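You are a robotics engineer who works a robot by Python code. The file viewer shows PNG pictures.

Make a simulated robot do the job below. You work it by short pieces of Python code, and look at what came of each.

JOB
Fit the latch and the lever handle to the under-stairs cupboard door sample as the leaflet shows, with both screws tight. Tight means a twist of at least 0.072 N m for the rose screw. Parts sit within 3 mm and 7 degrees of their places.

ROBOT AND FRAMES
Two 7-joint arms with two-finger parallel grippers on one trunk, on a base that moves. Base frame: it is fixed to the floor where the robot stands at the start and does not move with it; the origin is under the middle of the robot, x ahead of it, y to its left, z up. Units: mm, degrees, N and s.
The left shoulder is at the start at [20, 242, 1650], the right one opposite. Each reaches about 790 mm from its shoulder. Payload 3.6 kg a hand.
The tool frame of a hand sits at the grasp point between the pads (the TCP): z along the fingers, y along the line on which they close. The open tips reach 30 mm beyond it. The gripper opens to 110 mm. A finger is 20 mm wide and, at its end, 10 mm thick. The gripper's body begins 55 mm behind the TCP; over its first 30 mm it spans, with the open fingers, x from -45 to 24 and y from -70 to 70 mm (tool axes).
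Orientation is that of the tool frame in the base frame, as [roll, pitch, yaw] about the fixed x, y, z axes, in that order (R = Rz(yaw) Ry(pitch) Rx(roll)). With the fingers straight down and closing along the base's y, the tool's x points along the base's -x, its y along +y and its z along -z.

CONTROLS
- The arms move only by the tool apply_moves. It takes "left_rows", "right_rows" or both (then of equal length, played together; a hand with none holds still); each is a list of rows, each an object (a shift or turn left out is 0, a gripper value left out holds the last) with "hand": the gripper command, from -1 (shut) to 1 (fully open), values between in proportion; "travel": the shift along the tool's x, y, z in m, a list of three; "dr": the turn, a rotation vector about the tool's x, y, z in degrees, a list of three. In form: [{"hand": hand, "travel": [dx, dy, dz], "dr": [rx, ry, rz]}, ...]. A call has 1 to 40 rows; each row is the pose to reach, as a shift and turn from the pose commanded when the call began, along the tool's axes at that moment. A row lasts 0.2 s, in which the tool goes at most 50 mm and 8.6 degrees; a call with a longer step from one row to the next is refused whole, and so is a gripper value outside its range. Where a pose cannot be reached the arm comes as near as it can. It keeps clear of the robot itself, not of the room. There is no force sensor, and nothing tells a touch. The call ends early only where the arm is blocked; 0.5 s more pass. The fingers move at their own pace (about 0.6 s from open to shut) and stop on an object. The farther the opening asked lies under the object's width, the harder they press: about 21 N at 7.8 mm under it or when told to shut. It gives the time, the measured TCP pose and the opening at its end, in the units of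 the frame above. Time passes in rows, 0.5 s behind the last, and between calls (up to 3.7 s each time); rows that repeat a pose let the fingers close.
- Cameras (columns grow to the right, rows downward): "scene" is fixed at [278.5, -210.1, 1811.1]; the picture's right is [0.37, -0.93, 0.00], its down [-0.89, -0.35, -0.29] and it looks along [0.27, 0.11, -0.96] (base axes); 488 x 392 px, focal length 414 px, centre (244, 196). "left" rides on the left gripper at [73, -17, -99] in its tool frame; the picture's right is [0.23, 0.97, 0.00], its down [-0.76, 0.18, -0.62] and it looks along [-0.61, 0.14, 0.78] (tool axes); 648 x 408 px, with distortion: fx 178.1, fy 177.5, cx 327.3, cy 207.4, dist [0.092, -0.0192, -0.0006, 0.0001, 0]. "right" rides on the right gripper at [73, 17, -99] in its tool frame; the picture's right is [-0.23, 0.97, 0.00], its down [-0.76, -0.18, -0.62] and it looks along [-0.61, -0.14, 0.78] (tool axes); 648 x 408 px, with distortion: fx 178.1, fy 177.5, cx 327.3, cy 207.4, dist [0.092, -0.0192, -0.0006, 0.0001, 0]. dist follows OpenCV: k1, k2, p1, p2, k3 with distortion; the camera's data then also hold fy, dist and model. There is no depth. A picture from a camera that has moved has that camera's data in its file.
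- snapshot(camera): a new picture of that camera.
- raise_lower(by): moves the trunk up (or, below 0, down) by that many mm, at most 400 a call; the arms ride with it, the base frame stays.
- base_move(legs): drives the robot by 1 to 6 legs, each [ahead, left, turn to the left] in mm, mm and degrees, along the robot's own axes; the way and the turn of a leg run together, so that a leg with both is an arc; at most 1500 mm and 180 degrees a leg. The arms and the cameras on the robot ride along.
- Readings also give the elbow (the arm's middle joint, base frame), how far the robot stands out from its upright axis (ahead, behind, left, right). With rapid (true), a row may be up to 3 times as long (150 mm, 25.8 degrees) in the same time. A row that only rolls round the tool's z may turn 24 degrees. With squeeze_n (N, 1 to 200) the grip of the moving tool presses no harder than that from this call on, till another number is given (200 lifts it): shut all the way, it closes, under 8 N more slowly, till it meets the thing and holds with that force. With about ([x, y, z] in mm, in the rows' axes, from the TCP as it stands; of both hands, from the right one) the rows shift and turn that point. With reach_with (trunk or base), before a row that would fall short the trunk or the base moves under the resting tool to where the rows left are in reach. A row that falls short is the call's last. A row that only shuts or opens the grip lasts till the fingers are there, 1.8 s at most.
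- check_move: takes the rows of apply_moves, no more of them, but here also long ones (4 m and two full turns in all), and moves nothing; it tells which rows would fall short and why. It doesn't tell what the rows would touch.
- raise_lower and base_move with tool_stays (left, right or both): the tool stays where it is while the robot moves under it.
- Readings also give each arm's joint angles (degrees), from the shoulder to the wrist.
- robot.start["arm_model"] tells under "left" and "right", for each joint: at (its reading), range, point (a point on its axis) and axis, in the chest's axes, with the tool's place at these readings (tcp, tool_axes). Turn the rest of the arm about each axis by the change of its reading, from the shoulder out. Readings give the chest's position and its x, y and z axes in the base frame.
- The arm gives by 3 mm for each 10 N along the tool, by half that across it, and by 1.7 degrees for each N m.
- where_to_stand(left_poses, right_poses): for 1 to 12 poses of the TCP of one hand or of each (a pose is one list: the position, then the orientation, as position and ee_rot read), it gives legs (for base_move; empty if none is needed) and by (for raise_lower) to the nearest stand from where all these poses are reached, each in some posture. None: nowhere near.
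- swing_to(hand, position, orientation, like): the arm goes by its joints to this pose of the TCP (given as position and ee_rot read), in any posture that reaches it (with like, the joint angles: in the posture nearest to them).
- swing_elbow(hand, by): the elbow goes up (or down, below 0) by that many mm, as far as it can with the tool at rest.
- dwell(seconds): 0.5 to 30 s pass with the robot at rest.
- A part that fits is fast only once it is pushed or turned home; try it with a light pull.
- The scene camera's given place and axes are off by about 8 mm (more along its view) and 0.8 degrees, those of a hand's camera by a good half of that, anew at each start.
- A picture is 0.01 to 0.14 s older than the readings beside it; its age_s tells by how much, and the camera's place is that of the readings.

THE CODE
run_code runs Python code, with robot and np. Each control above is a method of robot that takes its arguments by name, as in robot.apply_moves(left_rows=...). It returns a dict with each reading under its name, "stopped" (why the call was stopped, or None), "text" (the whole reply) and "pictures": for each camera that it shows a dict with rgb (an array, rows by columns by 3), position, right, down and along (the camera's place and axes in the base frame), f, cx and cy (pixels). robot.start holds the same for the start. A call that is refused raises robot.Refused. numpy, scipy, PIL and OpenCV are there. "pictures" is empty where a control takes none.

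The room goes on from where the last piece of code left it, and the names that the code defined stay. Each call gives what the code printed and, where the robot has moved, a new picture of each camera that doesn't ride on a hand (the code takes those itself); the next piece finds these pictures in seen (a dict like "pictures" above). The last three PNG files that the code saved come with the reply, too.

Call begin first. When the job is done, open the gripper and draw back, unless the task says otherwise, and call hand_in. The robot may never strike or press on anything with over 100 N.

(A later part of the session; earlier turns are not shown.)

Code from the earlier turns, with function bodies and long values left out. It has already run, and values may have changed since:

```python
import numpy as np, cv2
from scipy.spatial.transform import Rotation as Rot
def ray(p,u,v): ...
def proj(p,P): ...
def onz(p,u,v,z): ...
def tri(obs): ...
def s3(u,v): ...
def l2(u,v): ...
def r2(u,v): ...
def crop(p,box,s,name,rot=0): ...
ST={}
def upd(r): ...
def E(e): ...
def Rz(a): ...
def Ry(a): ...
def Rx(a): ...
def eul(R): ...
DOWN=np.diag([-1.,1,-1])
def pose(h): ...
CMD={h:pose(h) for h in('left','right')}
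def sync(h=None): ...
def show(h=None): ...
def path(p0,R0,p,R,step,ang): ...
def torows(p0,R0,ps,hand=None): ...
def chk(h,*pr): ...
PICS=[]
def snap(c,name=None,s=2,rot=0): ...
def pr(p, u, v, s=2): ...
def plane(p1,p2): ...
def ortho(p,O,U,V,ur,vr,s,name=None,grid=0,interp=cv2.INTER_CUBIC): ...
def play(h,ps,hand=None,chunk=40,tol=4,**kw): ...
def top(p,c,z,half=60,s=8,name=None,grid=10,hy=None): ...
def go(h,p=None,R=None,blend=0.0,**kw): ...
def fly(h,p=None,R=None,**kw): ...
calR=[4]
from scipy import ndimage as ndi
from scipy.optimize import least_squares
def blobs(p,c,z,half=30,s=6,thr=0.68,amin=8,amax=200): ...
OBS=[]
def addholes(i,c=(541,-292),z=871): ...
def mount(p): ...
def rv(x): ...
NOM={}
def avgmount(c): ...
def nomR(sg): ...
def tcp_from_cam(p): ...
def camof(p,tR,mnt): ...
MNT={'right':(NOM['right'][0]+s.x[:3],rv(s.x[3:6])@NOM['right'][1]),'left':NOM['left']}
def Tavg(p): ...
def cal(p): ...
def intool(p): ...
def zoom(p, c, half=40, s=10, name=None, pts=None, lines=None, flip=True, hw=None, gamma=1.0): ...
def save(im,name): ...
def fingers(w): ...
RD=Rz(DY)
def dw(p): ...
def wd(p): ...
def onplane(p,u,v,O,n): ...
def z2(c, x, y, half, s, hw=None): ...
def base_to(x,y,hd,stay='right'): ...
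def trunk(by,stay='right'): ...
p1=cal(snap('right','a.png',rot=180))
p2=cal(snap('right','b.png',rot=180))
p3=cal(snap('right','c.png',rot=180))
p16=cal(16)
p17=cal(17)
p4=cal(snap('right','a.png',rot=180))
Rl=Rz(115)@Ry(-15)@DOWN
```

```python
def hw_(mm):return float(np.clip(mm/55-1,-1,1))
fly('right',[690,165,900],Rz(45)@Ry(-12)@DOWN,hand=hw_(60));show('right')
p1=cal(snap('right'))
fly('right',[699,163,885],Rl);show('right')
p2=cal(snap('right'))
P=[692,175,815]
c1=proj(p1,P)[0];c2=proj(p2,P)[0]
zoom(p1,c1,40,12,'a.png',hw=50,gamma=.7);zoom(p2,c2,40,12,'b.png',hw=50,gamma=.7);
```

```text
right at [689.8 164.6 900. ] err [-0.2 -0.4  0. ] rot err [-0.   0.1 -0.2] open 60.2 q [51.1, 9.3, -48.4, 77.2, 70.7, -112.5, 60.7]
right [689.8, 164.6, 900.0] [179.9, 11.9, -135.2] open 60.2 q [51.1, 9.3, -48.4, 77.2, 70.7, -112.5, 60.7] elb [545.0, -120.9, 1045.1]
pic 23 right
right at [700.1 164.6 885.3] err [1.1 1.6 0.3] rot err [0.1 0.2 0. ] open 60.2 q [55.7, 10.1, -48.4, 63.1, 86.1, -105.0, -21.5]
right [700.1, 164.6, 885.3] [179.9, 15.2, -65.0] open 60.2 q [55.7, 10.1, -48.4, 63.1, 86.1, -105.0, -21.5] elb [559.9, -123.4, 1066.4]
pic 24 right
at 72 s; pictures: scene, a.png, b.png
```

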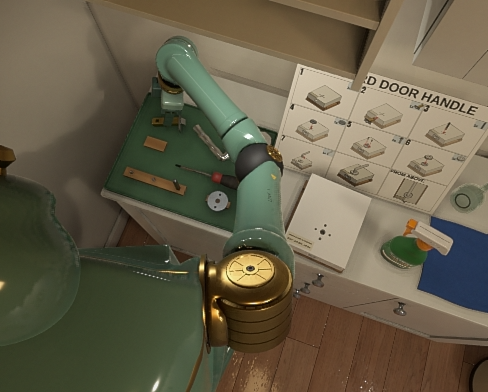

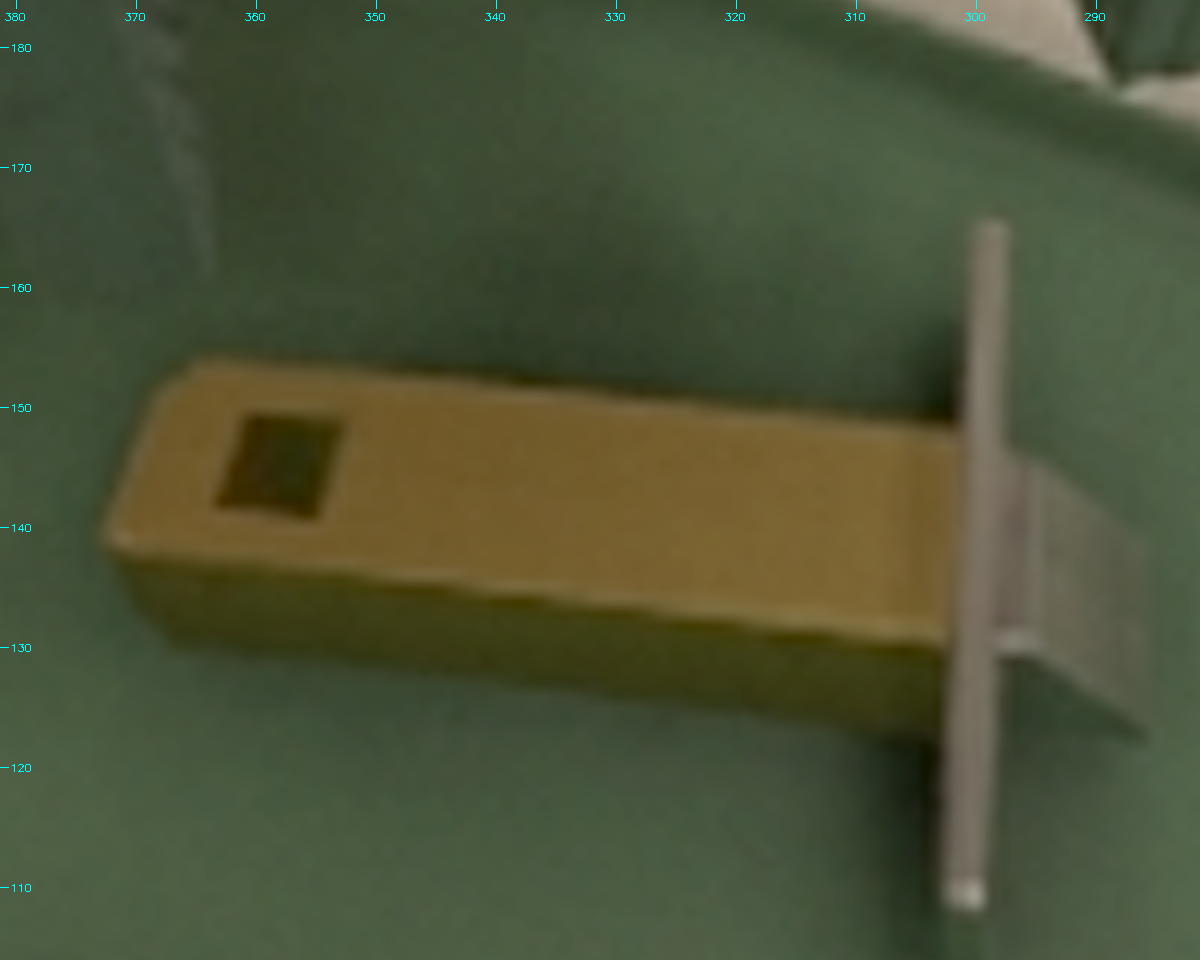

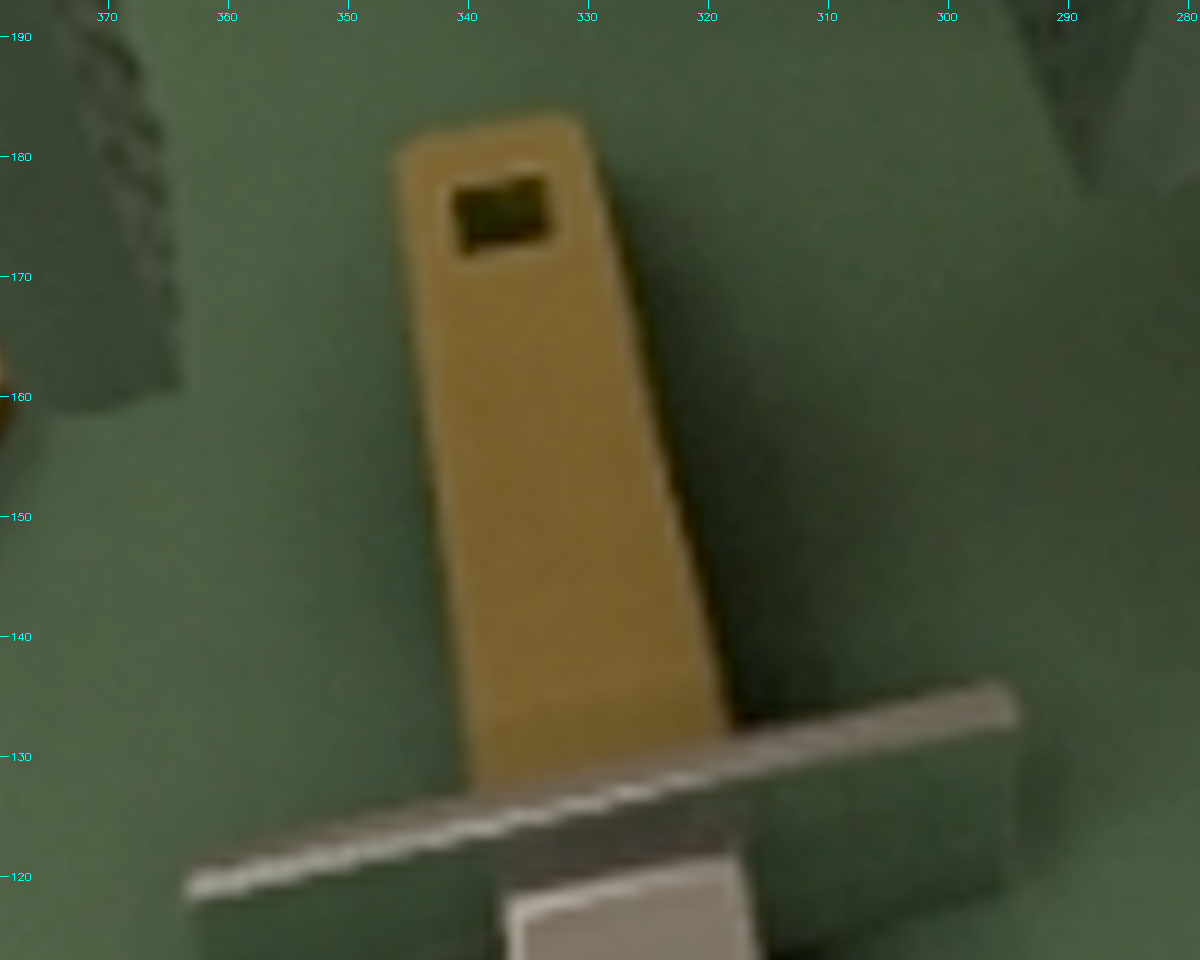

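```python
def A(x,y):return (p1,*z2(c1,x,y,40,12,50))
def B(x,y):return (p2,*z2(c2,x,y,40,12,50))
pts={'h inner left':(A(213,507),B(451,189)),'h inner right':(A(245,413),B(546,174)),'h outer right':(A(345,416),B(553,241)),'h outer left':(A(320,521),B(459,256)),
'plate left':(A(963,908),B(184,882)),'plate right':(A(991,220),B(1014,702)),'bolt TL':(A(1033,648),B(505,903)),'bolt TR':(A(1040,460),B(738,853))}
X={}
for k,v in pts.items():X[k],e=tri(v);print(k,X[k],e)
hc=np.mean([X[k] for k in X if k[0]=='h'],0);pc=(X['plate left']+X['plate right'])/2
print(hc,pc,np.linalg.norm(X['plate left']-X['plate right']),np.degrees(np.arctan2(*(hc-pc)[1::-1])),np.linalg.norm((hc-pc)[:2]))
def box(O,R,x,y,z):
    c=lambda i,j,k:np.array(O)+R@np.array([x[i],y[j],z[k]])
    return [[c(0,0,1),c(1,0,1),c(1,1,1),c(0,1,1),c(0,0,1)],[c(0,0,1),c(0,0,0),c(1,0,0),c(1,0,1)],[c(0,1,1),c(0,1,0),c(1,1,0),c(1,1,1)],[c(0,0,0),c(0,1,0)]]
def latchmodel(O,R,W=18,H=15.4,L=68,ph=23):
    # origin: axis at back of plate; x inward
    return box(O,R,(0,L),(-W/2,W/2),(-H/2,H/2))+box(O,R,(-2.5,0),(-28.5,28.5),(-ph/2,ph/2))+box(O,R,(52.7,61.3),(-4.3,4.3),(H/2,H/2))[:1]
yawL=np.degrees(np.arctan2(*(hc-pc)[1::-1]));RL=Rz(yawL)@Ry(3.2);OL=hc-RL@[57,0,7.7]
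zoom(p1,c1,40,12,'a.png',hw=50,gamma=.7,lines=latchmodel(OL,RL));zoom(p2,c2-[0,12],45,10,'b.png',hw=50,gamma=.7,lines=latchmodel(OL,RL));print(OL)
```

```text
h inner left [671.7 200.5 818.9] [np.float64(0.3), np.float64(0.3)]
h inner right [679.9 204.2 818.6] [np.float64(0.2), np.float64(0.2)]
h outer right [683.2 195.2 820.2] [np.float64(0.1), np.float64(0.1)]
h outer left [675.1 191.6 819.8] [np.float64(0.5), np.float64(0.5)]
plate left [674.5 132.8 824.7] [np.float64(0.4), np.float64(0.4)]
plate right [726.5 155.2 825.6] [np.float64(0.3), np.float64(0.3)]
bolt TL [694.9 136.7 821.8] [np.float64(0.5), np.float64(0.5)]
bolt TR [709.4 142.7 822.2] [np.float64(0.6), np.float64(0.6)]
[677.475 197.875 819.375] [700.5  144.   825.15] 56.626583863058514 113.1408068022194 58.58896013755491
[700.00954151 145.14759832 814.8688319 ]
at 72 s; pictures: a.png, b.png
```

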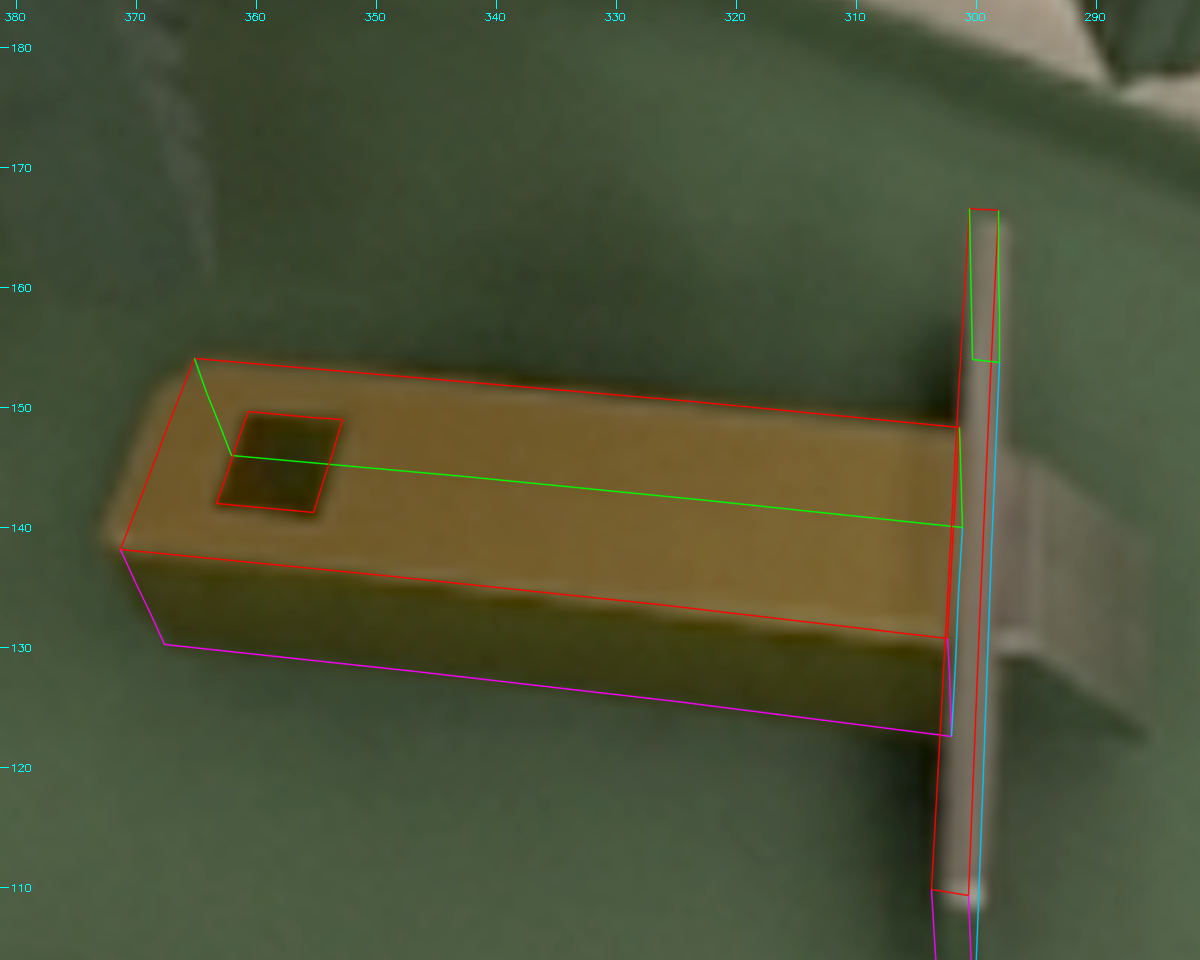

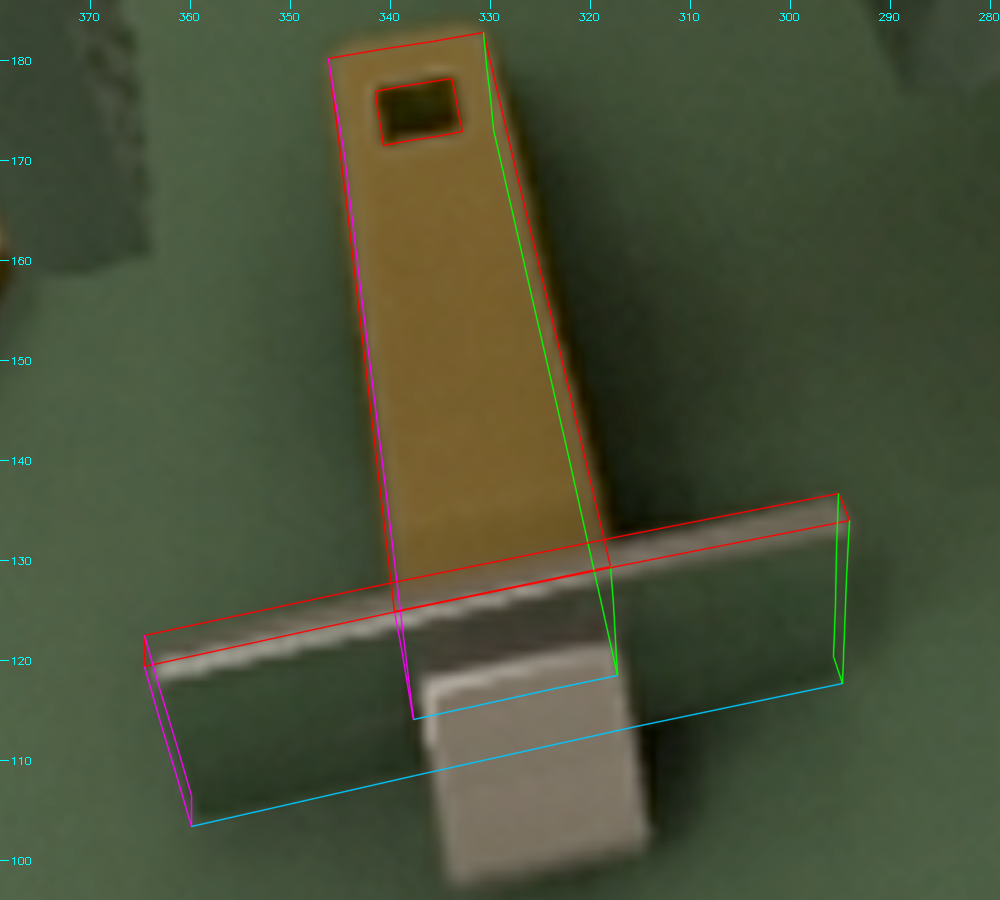

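```python
RL=Rz(113.2)@Ry(2.7);OL=hc-RL@[57,0,7.7]
Rl=Rz(113.2)@Ry(-12)@DOWN
tip=OL+RL@[18.5,0,-4.5];G=tip-30*Rl[:,2];print(G)
fly('right',G+[0,0,30],Rl,hand=hw_(40),step=15)
q=cal(snap('right'))
zoom(q,proj(q,OL+RL@[30,0,0])[0],55,8,'a.png',hw=70,gamma=.7,lines=latchmodel(OL,RL,L=70,ph=22));
```

```text
[695.30847827 156.26637775 838.3465699 ]
right at [695.1 156.2 867.6] err [-0.2 -0.1 -0.7] rot err [ 0.1 -0.3  0.2] open 40.3 q [54.3, 10.6, -50.1, 64.2, 82.8, -104.2, -18.9]
pic 25 right
at 72 s; pictures: scene, a.png
```

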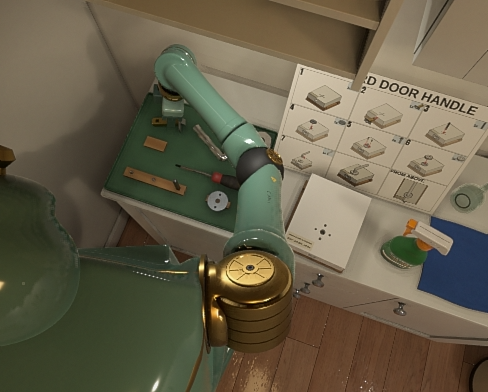

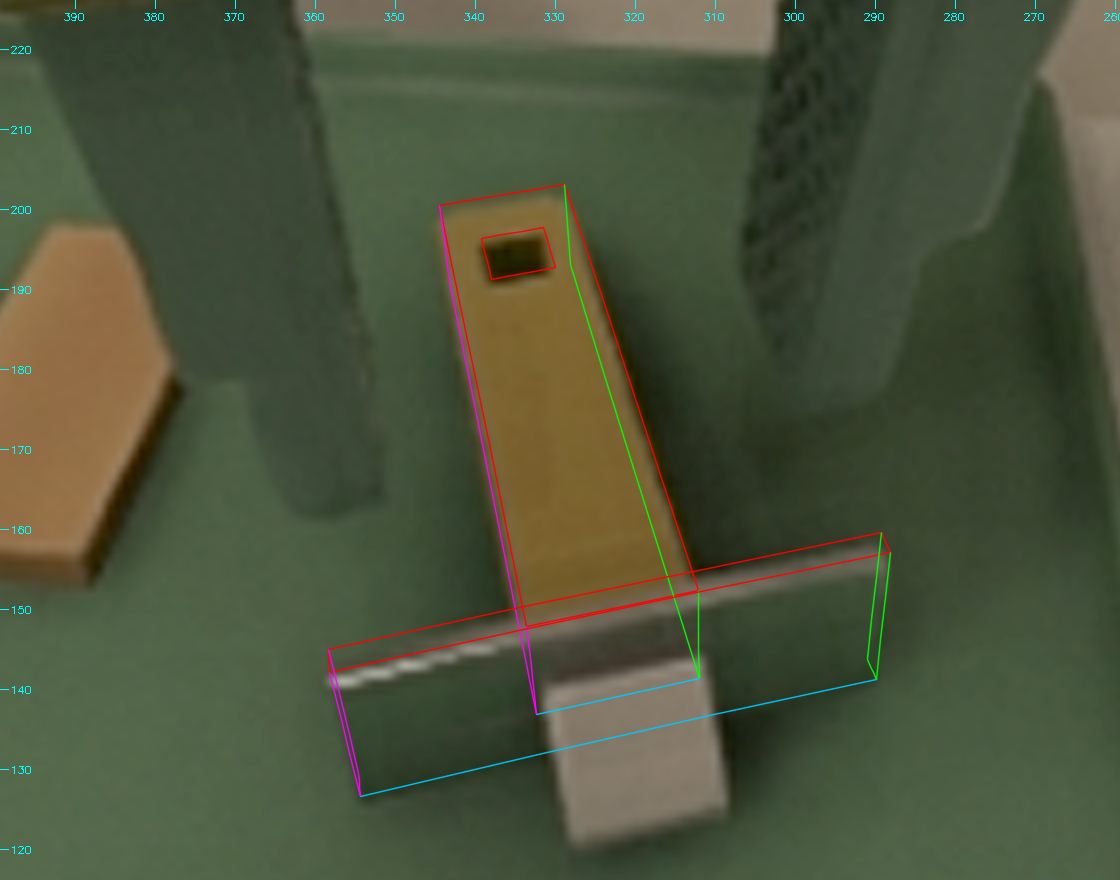

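```python
def grip(h,v,n=3,**kw):
    r=play(h,[CMD[h]]*n,hand=v,**kw);print('opening',ST[h+'_opening']);return r
go('right',G,step=10)
q0=cal(snap('right'))
grip('right',-1,n=4)
q1=cal(snap('right'))
go('right',G+[0,0,60],step=15)
q2=cal(snap('right'))
t,R=q0['tcp'];OLt=R.T@(OL-t);RLt=R.T@RL;print(OLt)
ims=[zoom(intool(q['id']),(325,185),45,7,hw=45,gamma=.7,lines=latchmodel(OLt,RLt,L=70,ph=22)) for q in(q0,q2)]
save(np.hstack(ims),'a.png')
```

```text
right at [695.8 155.1 838.8] err [ 0.5 -1.2  0.5] rot err [ 0.2 -0.2  0.2] open 40.3 q [53.0, 9.0, -50.5, 58.9, 79.2, -98.5, -24.3]
pic 26 right
opening 17.5
pic 27 right
right at [695.  155.2 899.6] err [-0.3 -1.1  1.3] rot err [ 0.1 -0.3  0.2] open 17.5 q [56.1, 11.7, -49.6, 68.4, 87.1, -109.9, -13.7]
pic 28 right
[15.85823257  0.11299038 21.86286991]
at 76 s; pictures: scene, a.png
```

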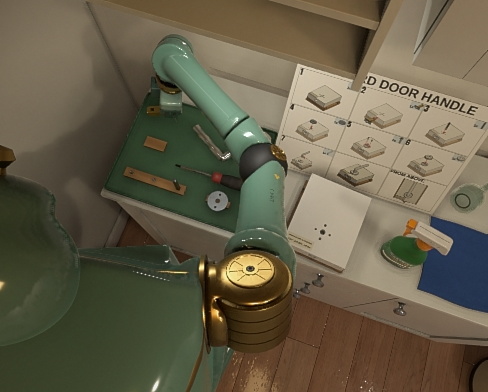

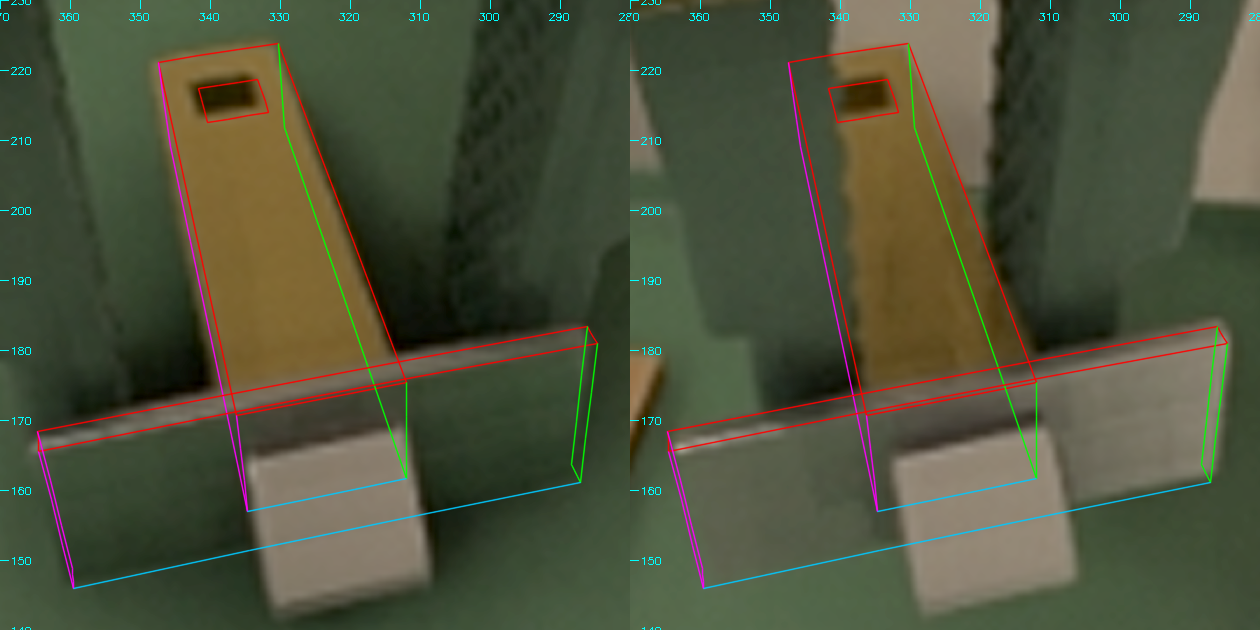

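```python
fly('right',[640,100,960],Rz(80)@Ry(-15)@DOWN)
trunk(50)
fly('right',[560,-20,980],Rz(45)@Ry(-15)@DOWN)
base_to(120,0,8)
fly('right',[500,-150,980],Rz(10)@Ry(-15)@DOWN);show('right')
base_to(40,-30,0)
```

```text
right at [639.4 101.5 960.3] err [-0.6  1.5  0.3] rot err [ 0.   0.2 -0.1] open 17.5 q [50.3, 26.8, -50.0, 104.6, 92.9, -118.4, 41.2]
trunk None [188.0, 8.2, 1299.2] [523.0, 315.0, 309.0, 426.0]
left [238.4, 295.4, 820.4] [179.7, 10.1, -155.2] open 110.0 q [-35.8, -1.5, 0.3, 129.0, 27.7, -95.0, 27.3] elb [-50.8, 155.9, 1041.1]
right [639.4, 101.6, 960.1] [-179.8, 15.1, -99.9] open 17.5 q [43.5, 24.4, -49.4, 97.8, 82.7, -110.1, 30.9] elb [535.5, -217.4, 1083.7]
right at [559.1 -21.4 978.5] err [-0.9 -1.4 -1.5] rot err [ 0.1 -0.  -0.1] open 17.5 q [29.7, 44.9, -48.6, 133.0, 81.2, -119.0, 83.8]
base None [122.2, -0.2, 8.0] [473.0, 284.0, 309.0, 418.0] chest [145.6, 2.0, 1300.5]
left [275.5, 262.6, 819.3] [179.9, 10.2, -172.2] open 110.0 q [-35.8, -1.5, 0.2, 129.0, 27.6, -95.0, 27.4] elb [-40.5, 215.4, 1037.7]
right [561.7, -20.8, 977.9] [179.9, 14.8, -135.2] open 17.5 q [43.6, 23.9, -54.3, 108.8, 82.3, -119.0, 64.5] elb [414.3, -309.3, 1085.5]
right at [ 498.9 -151.6  981.8] err [-1.1 -1.6  1.8] rot err [ 0.  -0.2 -0.1] open 17.5 q [31.8, 46.3, -50.4, 133.0, 81.9, -123.0, 104.2]
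right [498.9, -151.6, 981.8] [180.0, 15.2, -170.1] open 17.5 q [31.8, 46.3, -50.4, 133.0, 81.9, -123.0, 104.2] elb [351.0, -424.7, 1104.8]
base None [42.4, -30.5, -0.3] [490.0, 316.0, 310.0, 428.0] chest [64.1, -29.2, 1298.7]
left [229.6, 208.8, 819.9] [179.9, 10.1, 179.7] open 110.0 q [-35.8, -1.5, 0.2, 129.0, 27.6, -95.0, 27.4] elb [-92.4, 202.3, 1036.0]
right [498.5, -150.3, 981.9] [-179.7, 15.0, -170.3] open 17.5 q [45.4, 25.8, -53.8, 106.3, 80.4, -121.8, 88.9] elb [291.0, -385.1, 1092.8]
at 87 s; pictures: scene
```

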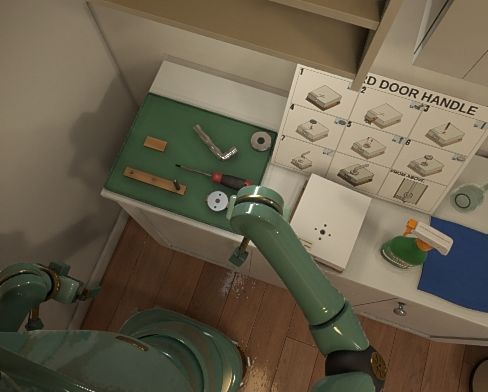

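```python
Rt=RD@RLt.T
def latchpose(x,y=-0.3,z=-19.2):return dw([x,y,z])-Rt@OLt
print(latchpose(-137),eul(Rt))
fly('right',latchpose(-150)+[0,0,70],Rt);show('right')
fly('right',latchpose(-137),Rt,step=15);show('right')
q=cal(snap('right','a.png',rot=180))
def circ(c,r,R=np.eye(3),n=24):return [np.array(c,float)+R@[r*np.cos(t),r*np.sin(t),0] for t in np.linspace(0,2*np.pi,n+1)]
def doorlines():
    L=[[dw([-57,y,z]) for y,z in[(9.6,-11),(-9.6,-11),(-9.6,-27.5),(9.6,-27.5),(9.6,-11)]],[dw([-57,75,0]),dw([-57,-75,0])]]
    return L+[circ(dw([0,0,0]),6.2)]+[circ(dw([x,y,0]),r) for x,y,r in[(0,17,2.7),(0,-17,2.7),(17,0,3.1),(-17,0,3.1)]]
def inhand(q,L):
    t,R=q['tcp'];return [[t+R@np.array(p) for p in l] for l in L]
zoom(q,proj(q,dw([-57,0,-10]))[0],35,14,'b.png',hw=45,gamma=.8,lines=doorlines()+inhand(q,latchmodel(OLt,RLt,L=70,ph=22))[:1]);
```

```text
[ 415.54125126 -288.59347458  875.68041194] [-179.70339889   14.75113268  178.27204809]
right at [ 404.7 -287.8  944.2] err [ 2.2  0.3 -1.5] rot err [ 0.2 -0.1 -0. ] open 17.5 q [25.3, 53.9, -46.4, 126.7, 73.0, -106.1, 90.9]
right [404.7, -287.8, 944.2] [-179.9, 14.8, 178.2] open 17.5 q [25.3, 53.9, -46.4, 126.7, 73.0, -106.1, 90.9] elb [175.6, -512.3, 1119.5]
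right at [ 415.6 -289.2  875. ] err [ 0.1 -0.6 -0.7] rot err [ 0.2 -0.1 -0. ] open 17.5 q [21.2, 48.8, -48.6, 115.0, 60.8, -94.1, 81.3]
right [415.6, -289.2, 875.0] [-179.9, 14.8, 178.2] open 17.5 q [21.2, 48.8, -48.6, 115.0, 60.8, -94.1, 81.3] elb [167.2, -491.7, 1090.9]
pic 29 right
at 90 s; pictures: scene, a.png, b.png
```

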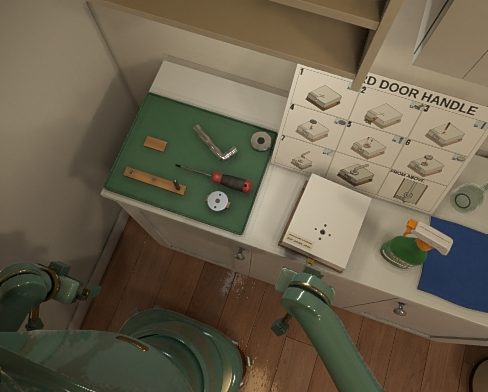

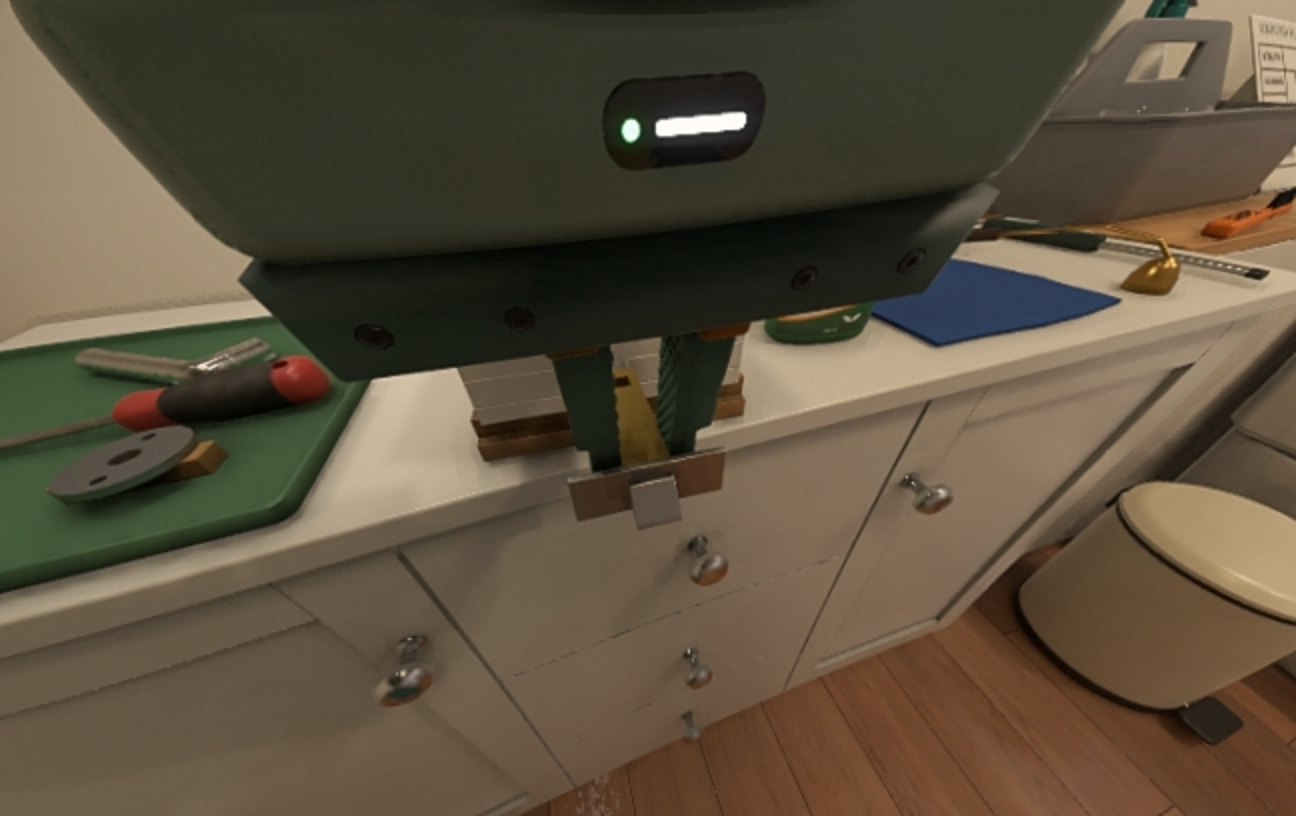

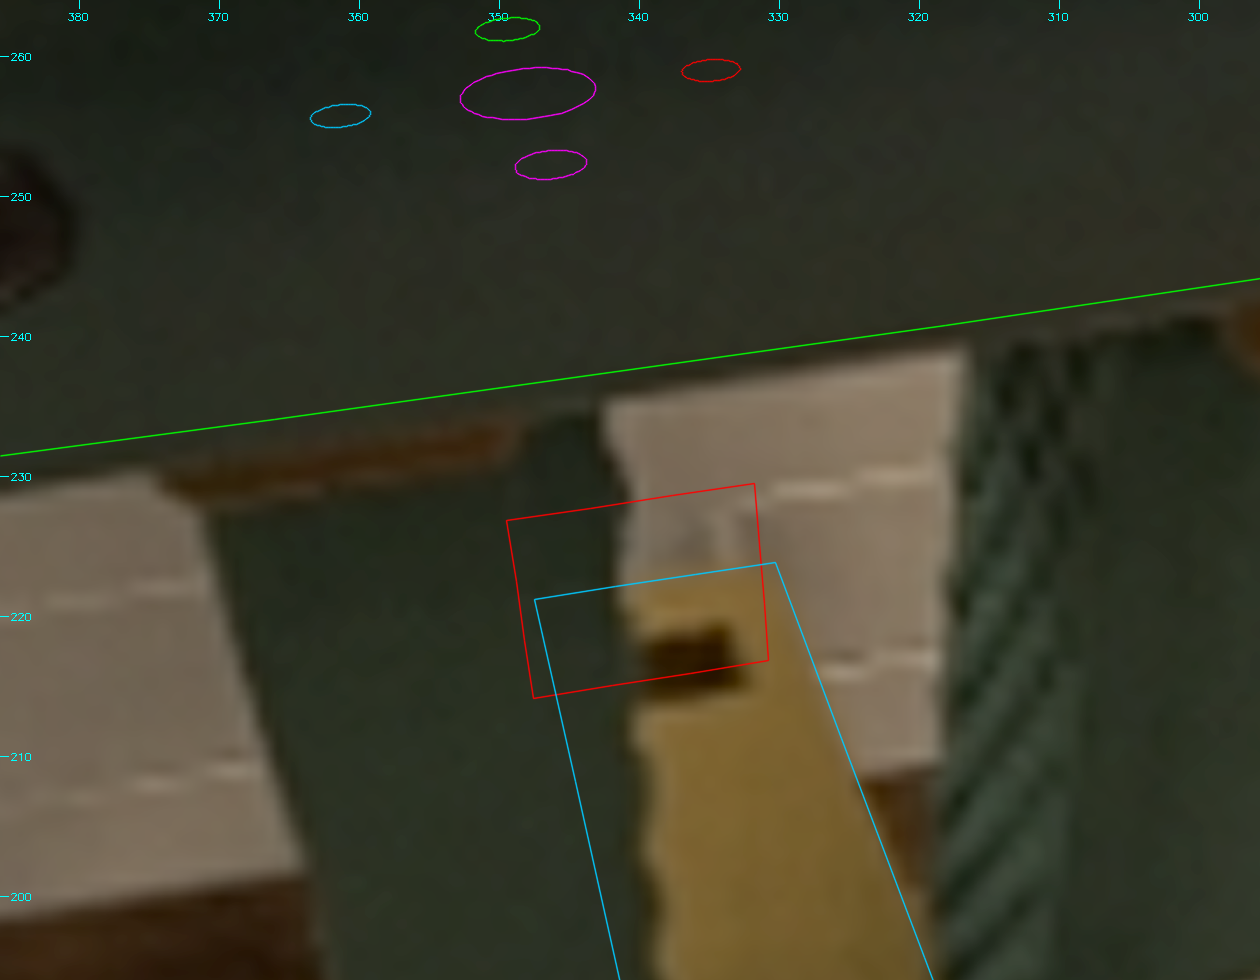

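```python
def front(q,s=8,yr=80,x=-57):
    im=ortho(q,dw([x,0,0]),-RD[:,1],[0,0,-1],(-yr,yr),(-5,45),s).copy()
    f=lambda y,z:(int(round((yr-y)*s)),int(round((5-z)*s)))
    cv2.rectangle(im,f(9.6,-11),f(-9.6,-27.5),(255,0,0),1);cv2.rectangle(im,f(75,0),f(-75,-39),(0,255,0),1);return im
qs=[q]
for dy,dz in[(-45,5),(35,5)]:
    go('right',latchpose(-137,dy,-19.2+dz),step=15);qs.append(cal(snap('right')))
save(np.vstack([front(k) for k in qs]),'a.png')
```

```text
right at [ 413.9 -334.4  879.7] err [-0.  -1.1 -1. ] rot err [ 0.2 -0.1 -0. ] open 17.5 q [19.0, 56.2, -45.7, 115.1, 62.9, -87.0, 75.3]
pic 30 right
right at [ 415.9 -252.9  880.4] err [-0.9  0.4 -0.3] rot err [ 0.1 -0.1 -0. ] open 17.5 q [23.1, 43.5, -50.5, 115.6, 60.8, -100.7, 86.6]
pic 31 right
at 93 s; pictures: scene, a.png
```

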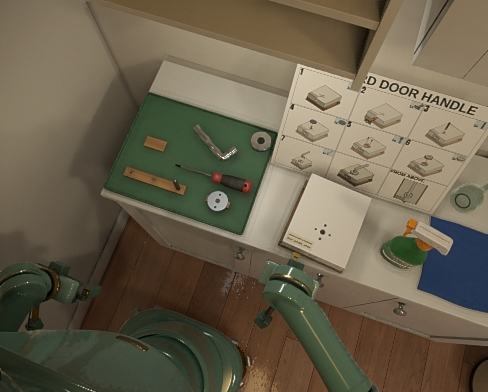

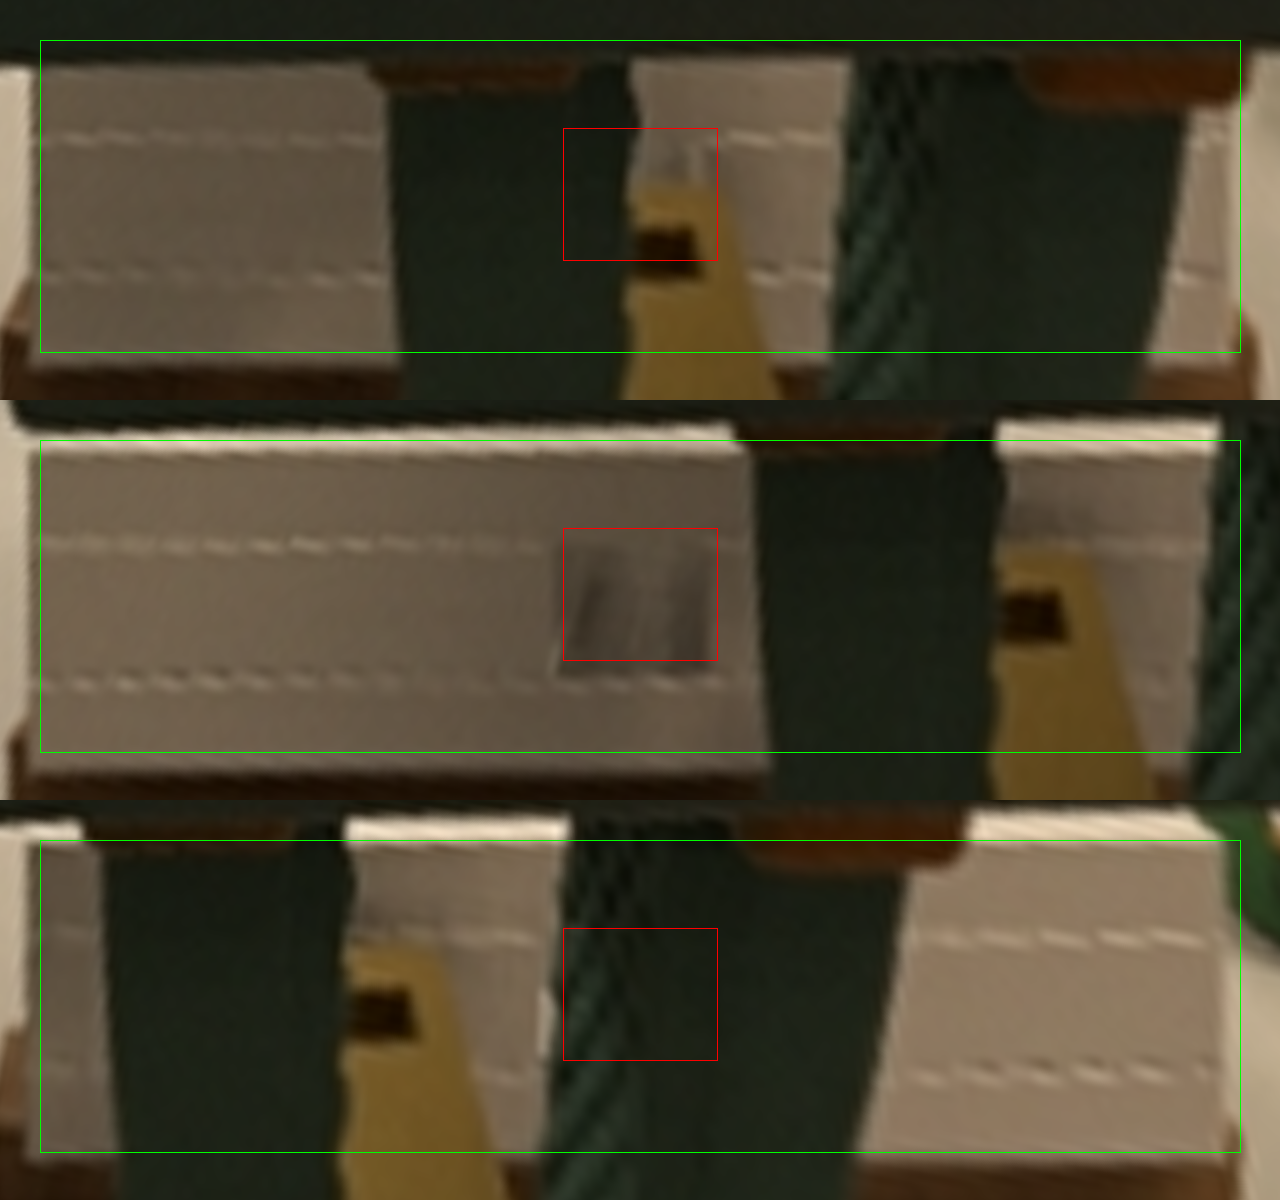

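```python
def camof(p,tR,mnt):
    t,R=tR;q={k:p[k] for k in('f','fy','dist','rgb','cam','id') if k in p};C=R@mnt[1]
    q.update(cx=326.8,cy=206.9,position=t+R@mnt[0],right=C[:,0],down=C[:,1],along=C[:,2],tcp=tR);return q
def gmask(p):
    im=cv2.GaussianBlur(p['rgb'],(0,0),0.7).astype(float)
    m=(im[...,1]>=im[...,0]*0.99)|(im.mean(2)<35)
    return cv2.dilate(m.astype(np.uint8),np.ones((7,7),np.uint8))>0
def lin(p):return (p['rgb']/255.)**2.2
def edges(q,A,B,n=12,rng=3.0,mask=None,thr=0.012,chan=None,pol=0):
    # subpixel edge points near the projected segment; returns (t,uv,normal)
    im=lin(q) if chan is None else chan
    out=[];A=np.array(A,float);B=np.array(B,float)
    for t in (np.arange(n)+.5)/n*0.9+0.05:
        P=A+(B-A)*t
        if (P-q['position'])@q['along']<0.45*np.linalg.norm(P-q['position']):continue
        u0,u1=proj(q,[P,P+(B-A)/np.linalg.norm(B-A)]);d=u1-u0;d/=np.linalg.norm(d);nn=np.array([-d[1],d[0]])
        if not(6<u0[0]<641 and 6<u0[1]<401):continue
        if mask is not None and mask[int(u0[1]),int(u0[0])]:continue
        ss=np.arange(-rng-1,rng+1.01,0.1);pr_=0
        for w in np.arange(-2,2.1,0.5):
            uv=u0+ss[:,None]*nn+w*d
            pr_=pr_+cv2.remap(im.astype(np.float32),uv[None,:,0].astype(np.float32),uv[None,:,1].astype(np.float32),cv2.INTER_CUBIC)[0].reshape(len(ss),-1)/9
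        g=ndi.gaussian_filter1d(pr_,4,axis=0,order=1)*10
        g=np.linalg.norm(g,axis=1) if pol==0 else pol*g.mean(1)
        g=g[10:-10];k=int(np.argmax(g))
        if 0<k<len(g)-1 and g[k]>thr:out.append((t,u0+ss[10+k]*nn,nn))
    return out
# door params: x,y,z,yaw, front,back,halfW,T, label x0,x1,y0,y1, hole radius
dp0=np.array([542.7,-292.9,869.7,-2.05,-57,123,75,39,-52.3,-30,8.5,72,17.])
def dsegs(d):
    f,b,w,T,a0,a1,b0,b1=d[4:12]
    S={'front':([f,w,0],[f,-w,0]),'back':([b,w,0],[b,-w,0]),'left':([f,w,0],[b,w,0]),'right':([f,-w,0],[b,-w,0]),'bot':([f,w,-T],[f,-w,-T]),'vl':([f,w,0],[f,w,-T]),'vr':([f,-w,0],[f,-w,-T]),
    'l1':([a0,b0,0],[a0,b1,0]),'l2':([a1,b0,0],[a1,b1,0]),'l3':([a0,b0,0],[a1,b0,0]),'l4':([a0,b1,0],[a1,b1,0])}
    R=Rz(d[3]);return {k:(d[:3]+R@np.array(a,float),d[:3]+R@np.array(b,float)) for k,(a,b) in S.items()}
def dholes(d):
    R=Rz(d[3]);r=d[12];return {k:d[:3]+R@np.array([x*r,y*r,0]) for k,(x,y) in dict(C=(0,0),L=(0,1),R=(0,-1),B=(1,0),F=(-1,0)).items()}
MNT['right']=(MNT['right'][0],MNT['right'][1]@rv([-0.16,0.16,0]))
ids=calR+[16,29,30,31]
def collect(cams,d,rng):
    EO={}
    for i in cams:
        q=cams[i];m=gmask(q);L=[]
        for k,(a,b) in dsegs(d).items():
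            cx=(Rz(d[3]).T@(q['position']-d[:3]))[0]
            if k in('bot','vl','vr') and cx>-85:continue
            if k=='front' and -85<cx<-50:continue
            for t,uv,nn in edges(q,a,b,n=4 if k in('vl','vr','l3','l4') else 10,mask=m,rng=rng):L.append((k,t,uv,nn))
        EO[i]=L
    return EO
EO=collect({i:cal(i) for i in ids},dp0,3.0);print({i:len(v) for i,v in EO.items()})
def BA(cam,ids,EO,OBS,dp,fixdoor=False):
    Ts={i:Tavg(PICS[i]) for i in ids}
    def unpack(x):
        m=(NOM[cam][0]+x[:3],rv(x[3:6])@NOM[cam][1]);d=x[6:19];e=x[19:].reshape(-1,6)
        return m,d,e,{i:camof(PICS[i],(Ts[i][0]+e[j,:3],rv(e[j,3:])@Ts[i][1]),m) for j,i in enumerate(ids)}
    def f(x):
        m,d,e,cams=unpack(x);S=dsegs(d);H=dholes(d);r=[]
        for i in ids:
            if EO[i]:
                P=[S[k][0]+(S[k][1]-S[k][0])*t for k,t,_,_ in EO[i]]
                z=((proj(cams[i],P)-[o[2] for o in EO[i]])*[o[3] for o in EO[i]]).sum(1)/0.3
                r.append(np.sign(z)*np.sqrt(2*np.log1p(z*z/2)))
        for i,k,uv in OBS:
            if i in cams:r.append((proj(cams[i],H[k])[0]-uv)/0.12)
        return np.concatenate(r+[(e[:,:3]/0.5).ravel(),(e[:,3:]/0.08).ravel(),x[:3]/5,x[3:6]/1.,(d-dp)/(0.05 if fixdoor else 5)])
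    x0=np.r_[MNT[cam][0]-NOM[cam][0],np.degrees(Rot.from_matrix(MNT[cam][1]@NOM[cam][1].T).as_rotvec()),dp,np.zeros(6*len(ids))]
    s=least_squares(f,x0,max_nfev=25);sd=np.sqrt(np.diag(np.linalg.inv(s.jac.T@s.jac)))
    print('rms',np.sqrt(np.mean(s.fun**2)).round(2),'mount',s.x[:6].round(2),'sd',sd[:6].round(2));print('door',s.x[6:19].round(2),sd[6:19].round(2))
    return unpack(s.x)
m,dp,e,cams=BA('right',ids,EO,OBS,dp0)
EO=collect(cams,dp,1.5)
m,dp,e,cams=BA('right',ids,EO,OBS,dp);print(e.round(2))
```

```text
{4: 41, 5: 56, 6: 49, 7: 61, 8: 38, 9: 51, 10: 50, 11: 47, 12: 44, 13: 55, 14: 70, 15: 70, 16: 48, 29: 7, 30: 12, 31: 10}
rms 0.92 mount [ 0.03 -1.68 -1.75  0.03 -0.09 -0.59] sd [0.26 0.24 0.8  0.04 0.04 0.09]
door [ 542.61 -292.62  869.62   -2.26  -56.67  122.18   74.52   39.27  -51.96
  -29.51    7.95   71.6    16.9 ] [0.17 0.16 0.69 0.09 0.12 0.27 0.16 0.23 0.11 0.07 0.05 0.16 0.04]
rms 0.49 mount [ 0.14 -1.71 -2.15  0.03 -0.08 -0.63] sd [0.26 0.24 0.8  0.04 0.04 0.09]
door [ 542.64 -292.65  869.65   -2.22  -56.83  122.47   74.66   39.45  -52.09
  -29.56    7.97   71.77   16.93] [0.17 0.16 0.69 0.09 0.13 0.29 0.17 0.24 0.12 0.08 0.05 0.17 0.04]
[[-0.25  0.21 -0.4  -0.   -0.01  0.03]
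 [-0.37  0.71  0.41  0.    0.04  0.01]
 [ 0.07  0.35 -0.31 -0.04  0.   -0.  ]
 [ 0.06  0.09  0.13 -0.01 -0.   -0.01]
 [-0.13 -0.14  0.04 -0.02 -0.04 -0.03]
 [-0.58 -0.15 -0.11 -0.03 -0.07  0.05]
 [-0.22  0.46  0.1  -0.02  0.05 -0.02]
 [ 0.21  0.13 -0.79 -0.07 -0.04 -0.14]
 [-0.37 -0.32  0.71 -0.08 -0.05  0.03]
 [-0.09  0.21 -0.22 -0.01 -0.03  0.02]
 [-0.54  0.27  0.17 -0.   -0.04  0.07]
 [-0.42  0.73 -0.33  0.12  0.03  0.06]
 [ 2.1   0.23  0.47 -0.02 -0.05  0.14]
 [ 0.18 -0.77 -0.   -0.01 -0.   -0.03]
 [ 0.35 -0.6   0.   -0.01 -0.01 -0.04]
 [-0.01 -1.39  0.13 -0.02 -0.   -0.06]]
at 93 s; pictures: none, as the robot has not moved
```

```python
MNT['right']=m;D0=dp[:3].copy();DY=dp[3];RD=Rz(DY)
X={}
for k,v in pts.items():X[k],e_=tri([(cal(o[0]['id']),o[1],o[2]) for o in v]);print(k,X[k],e_)
hc=np.mean([X[k] for k in X if k[0]=='h'],0);pc=(X['plate left']+X['plate right'])/2
print(hc,pc,np.linalg.norm(X['plate left']-X['plate right']),np.degrees(np.arctan2(*(hc-pc)[1::-1])),np.linalg.norm((hc-pc)[:2]))
OL=hc-RL@[57,0,7.7]
t,R=Tavg(PICS[26]);OLt=R.T@(OL-t);RLt=R.T@RL;print(OLt,eul(RLt))
save(np.hstack([zoom(intool(i),(325,185),45,7,hw=45,gamma=.7,lines=latchmodel(OLt,RLt,L=70,ph=22)) for i in(26,29)]),'a.png')
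save(np.vstack([front(cal(k),x=-56.83) for k in (29,30,31)]+[front(cams[15],x=-56.83)]),'b.png')
```

```text
h inner left [671.9 200.3 819.4] [np.float64(0.3), np.float64(0.3)]
h inner right [680.  204.  819.1] [np.float64(0.2), np.float64(0.2)]
h outer right [683.3 195.1 820.7] [np.float64(0.1), np.float64(0.1)]
h outer left [675.3 191.5 820.3] [np.float64(0.5), np.float64(0.5)]
plate left [674.6 133.  824.9] [np.float64(0.5), np.float64(0.5)]
plate right [726.5 155.3 825.9] [np.float64(0.3), np.float64(0.3)]
bolt TL [695.  136.9 822.1] [np.float64(0.6), np.float64(0.6)]
bolt TR [709.4 142.8 822.5] [np.float64(0.6), np.float64(0.6)]
[677.625 197.725 819.875] [700.55 144.15 825.4 ] 56.49690256996394 113.16631484135624 58.27380414903421
[15.94688602  0.03270715 21.33306318] [-179.77808777  -14.75241619 -179.74507285]
at 93 s; pictures: a.png, b.png
```

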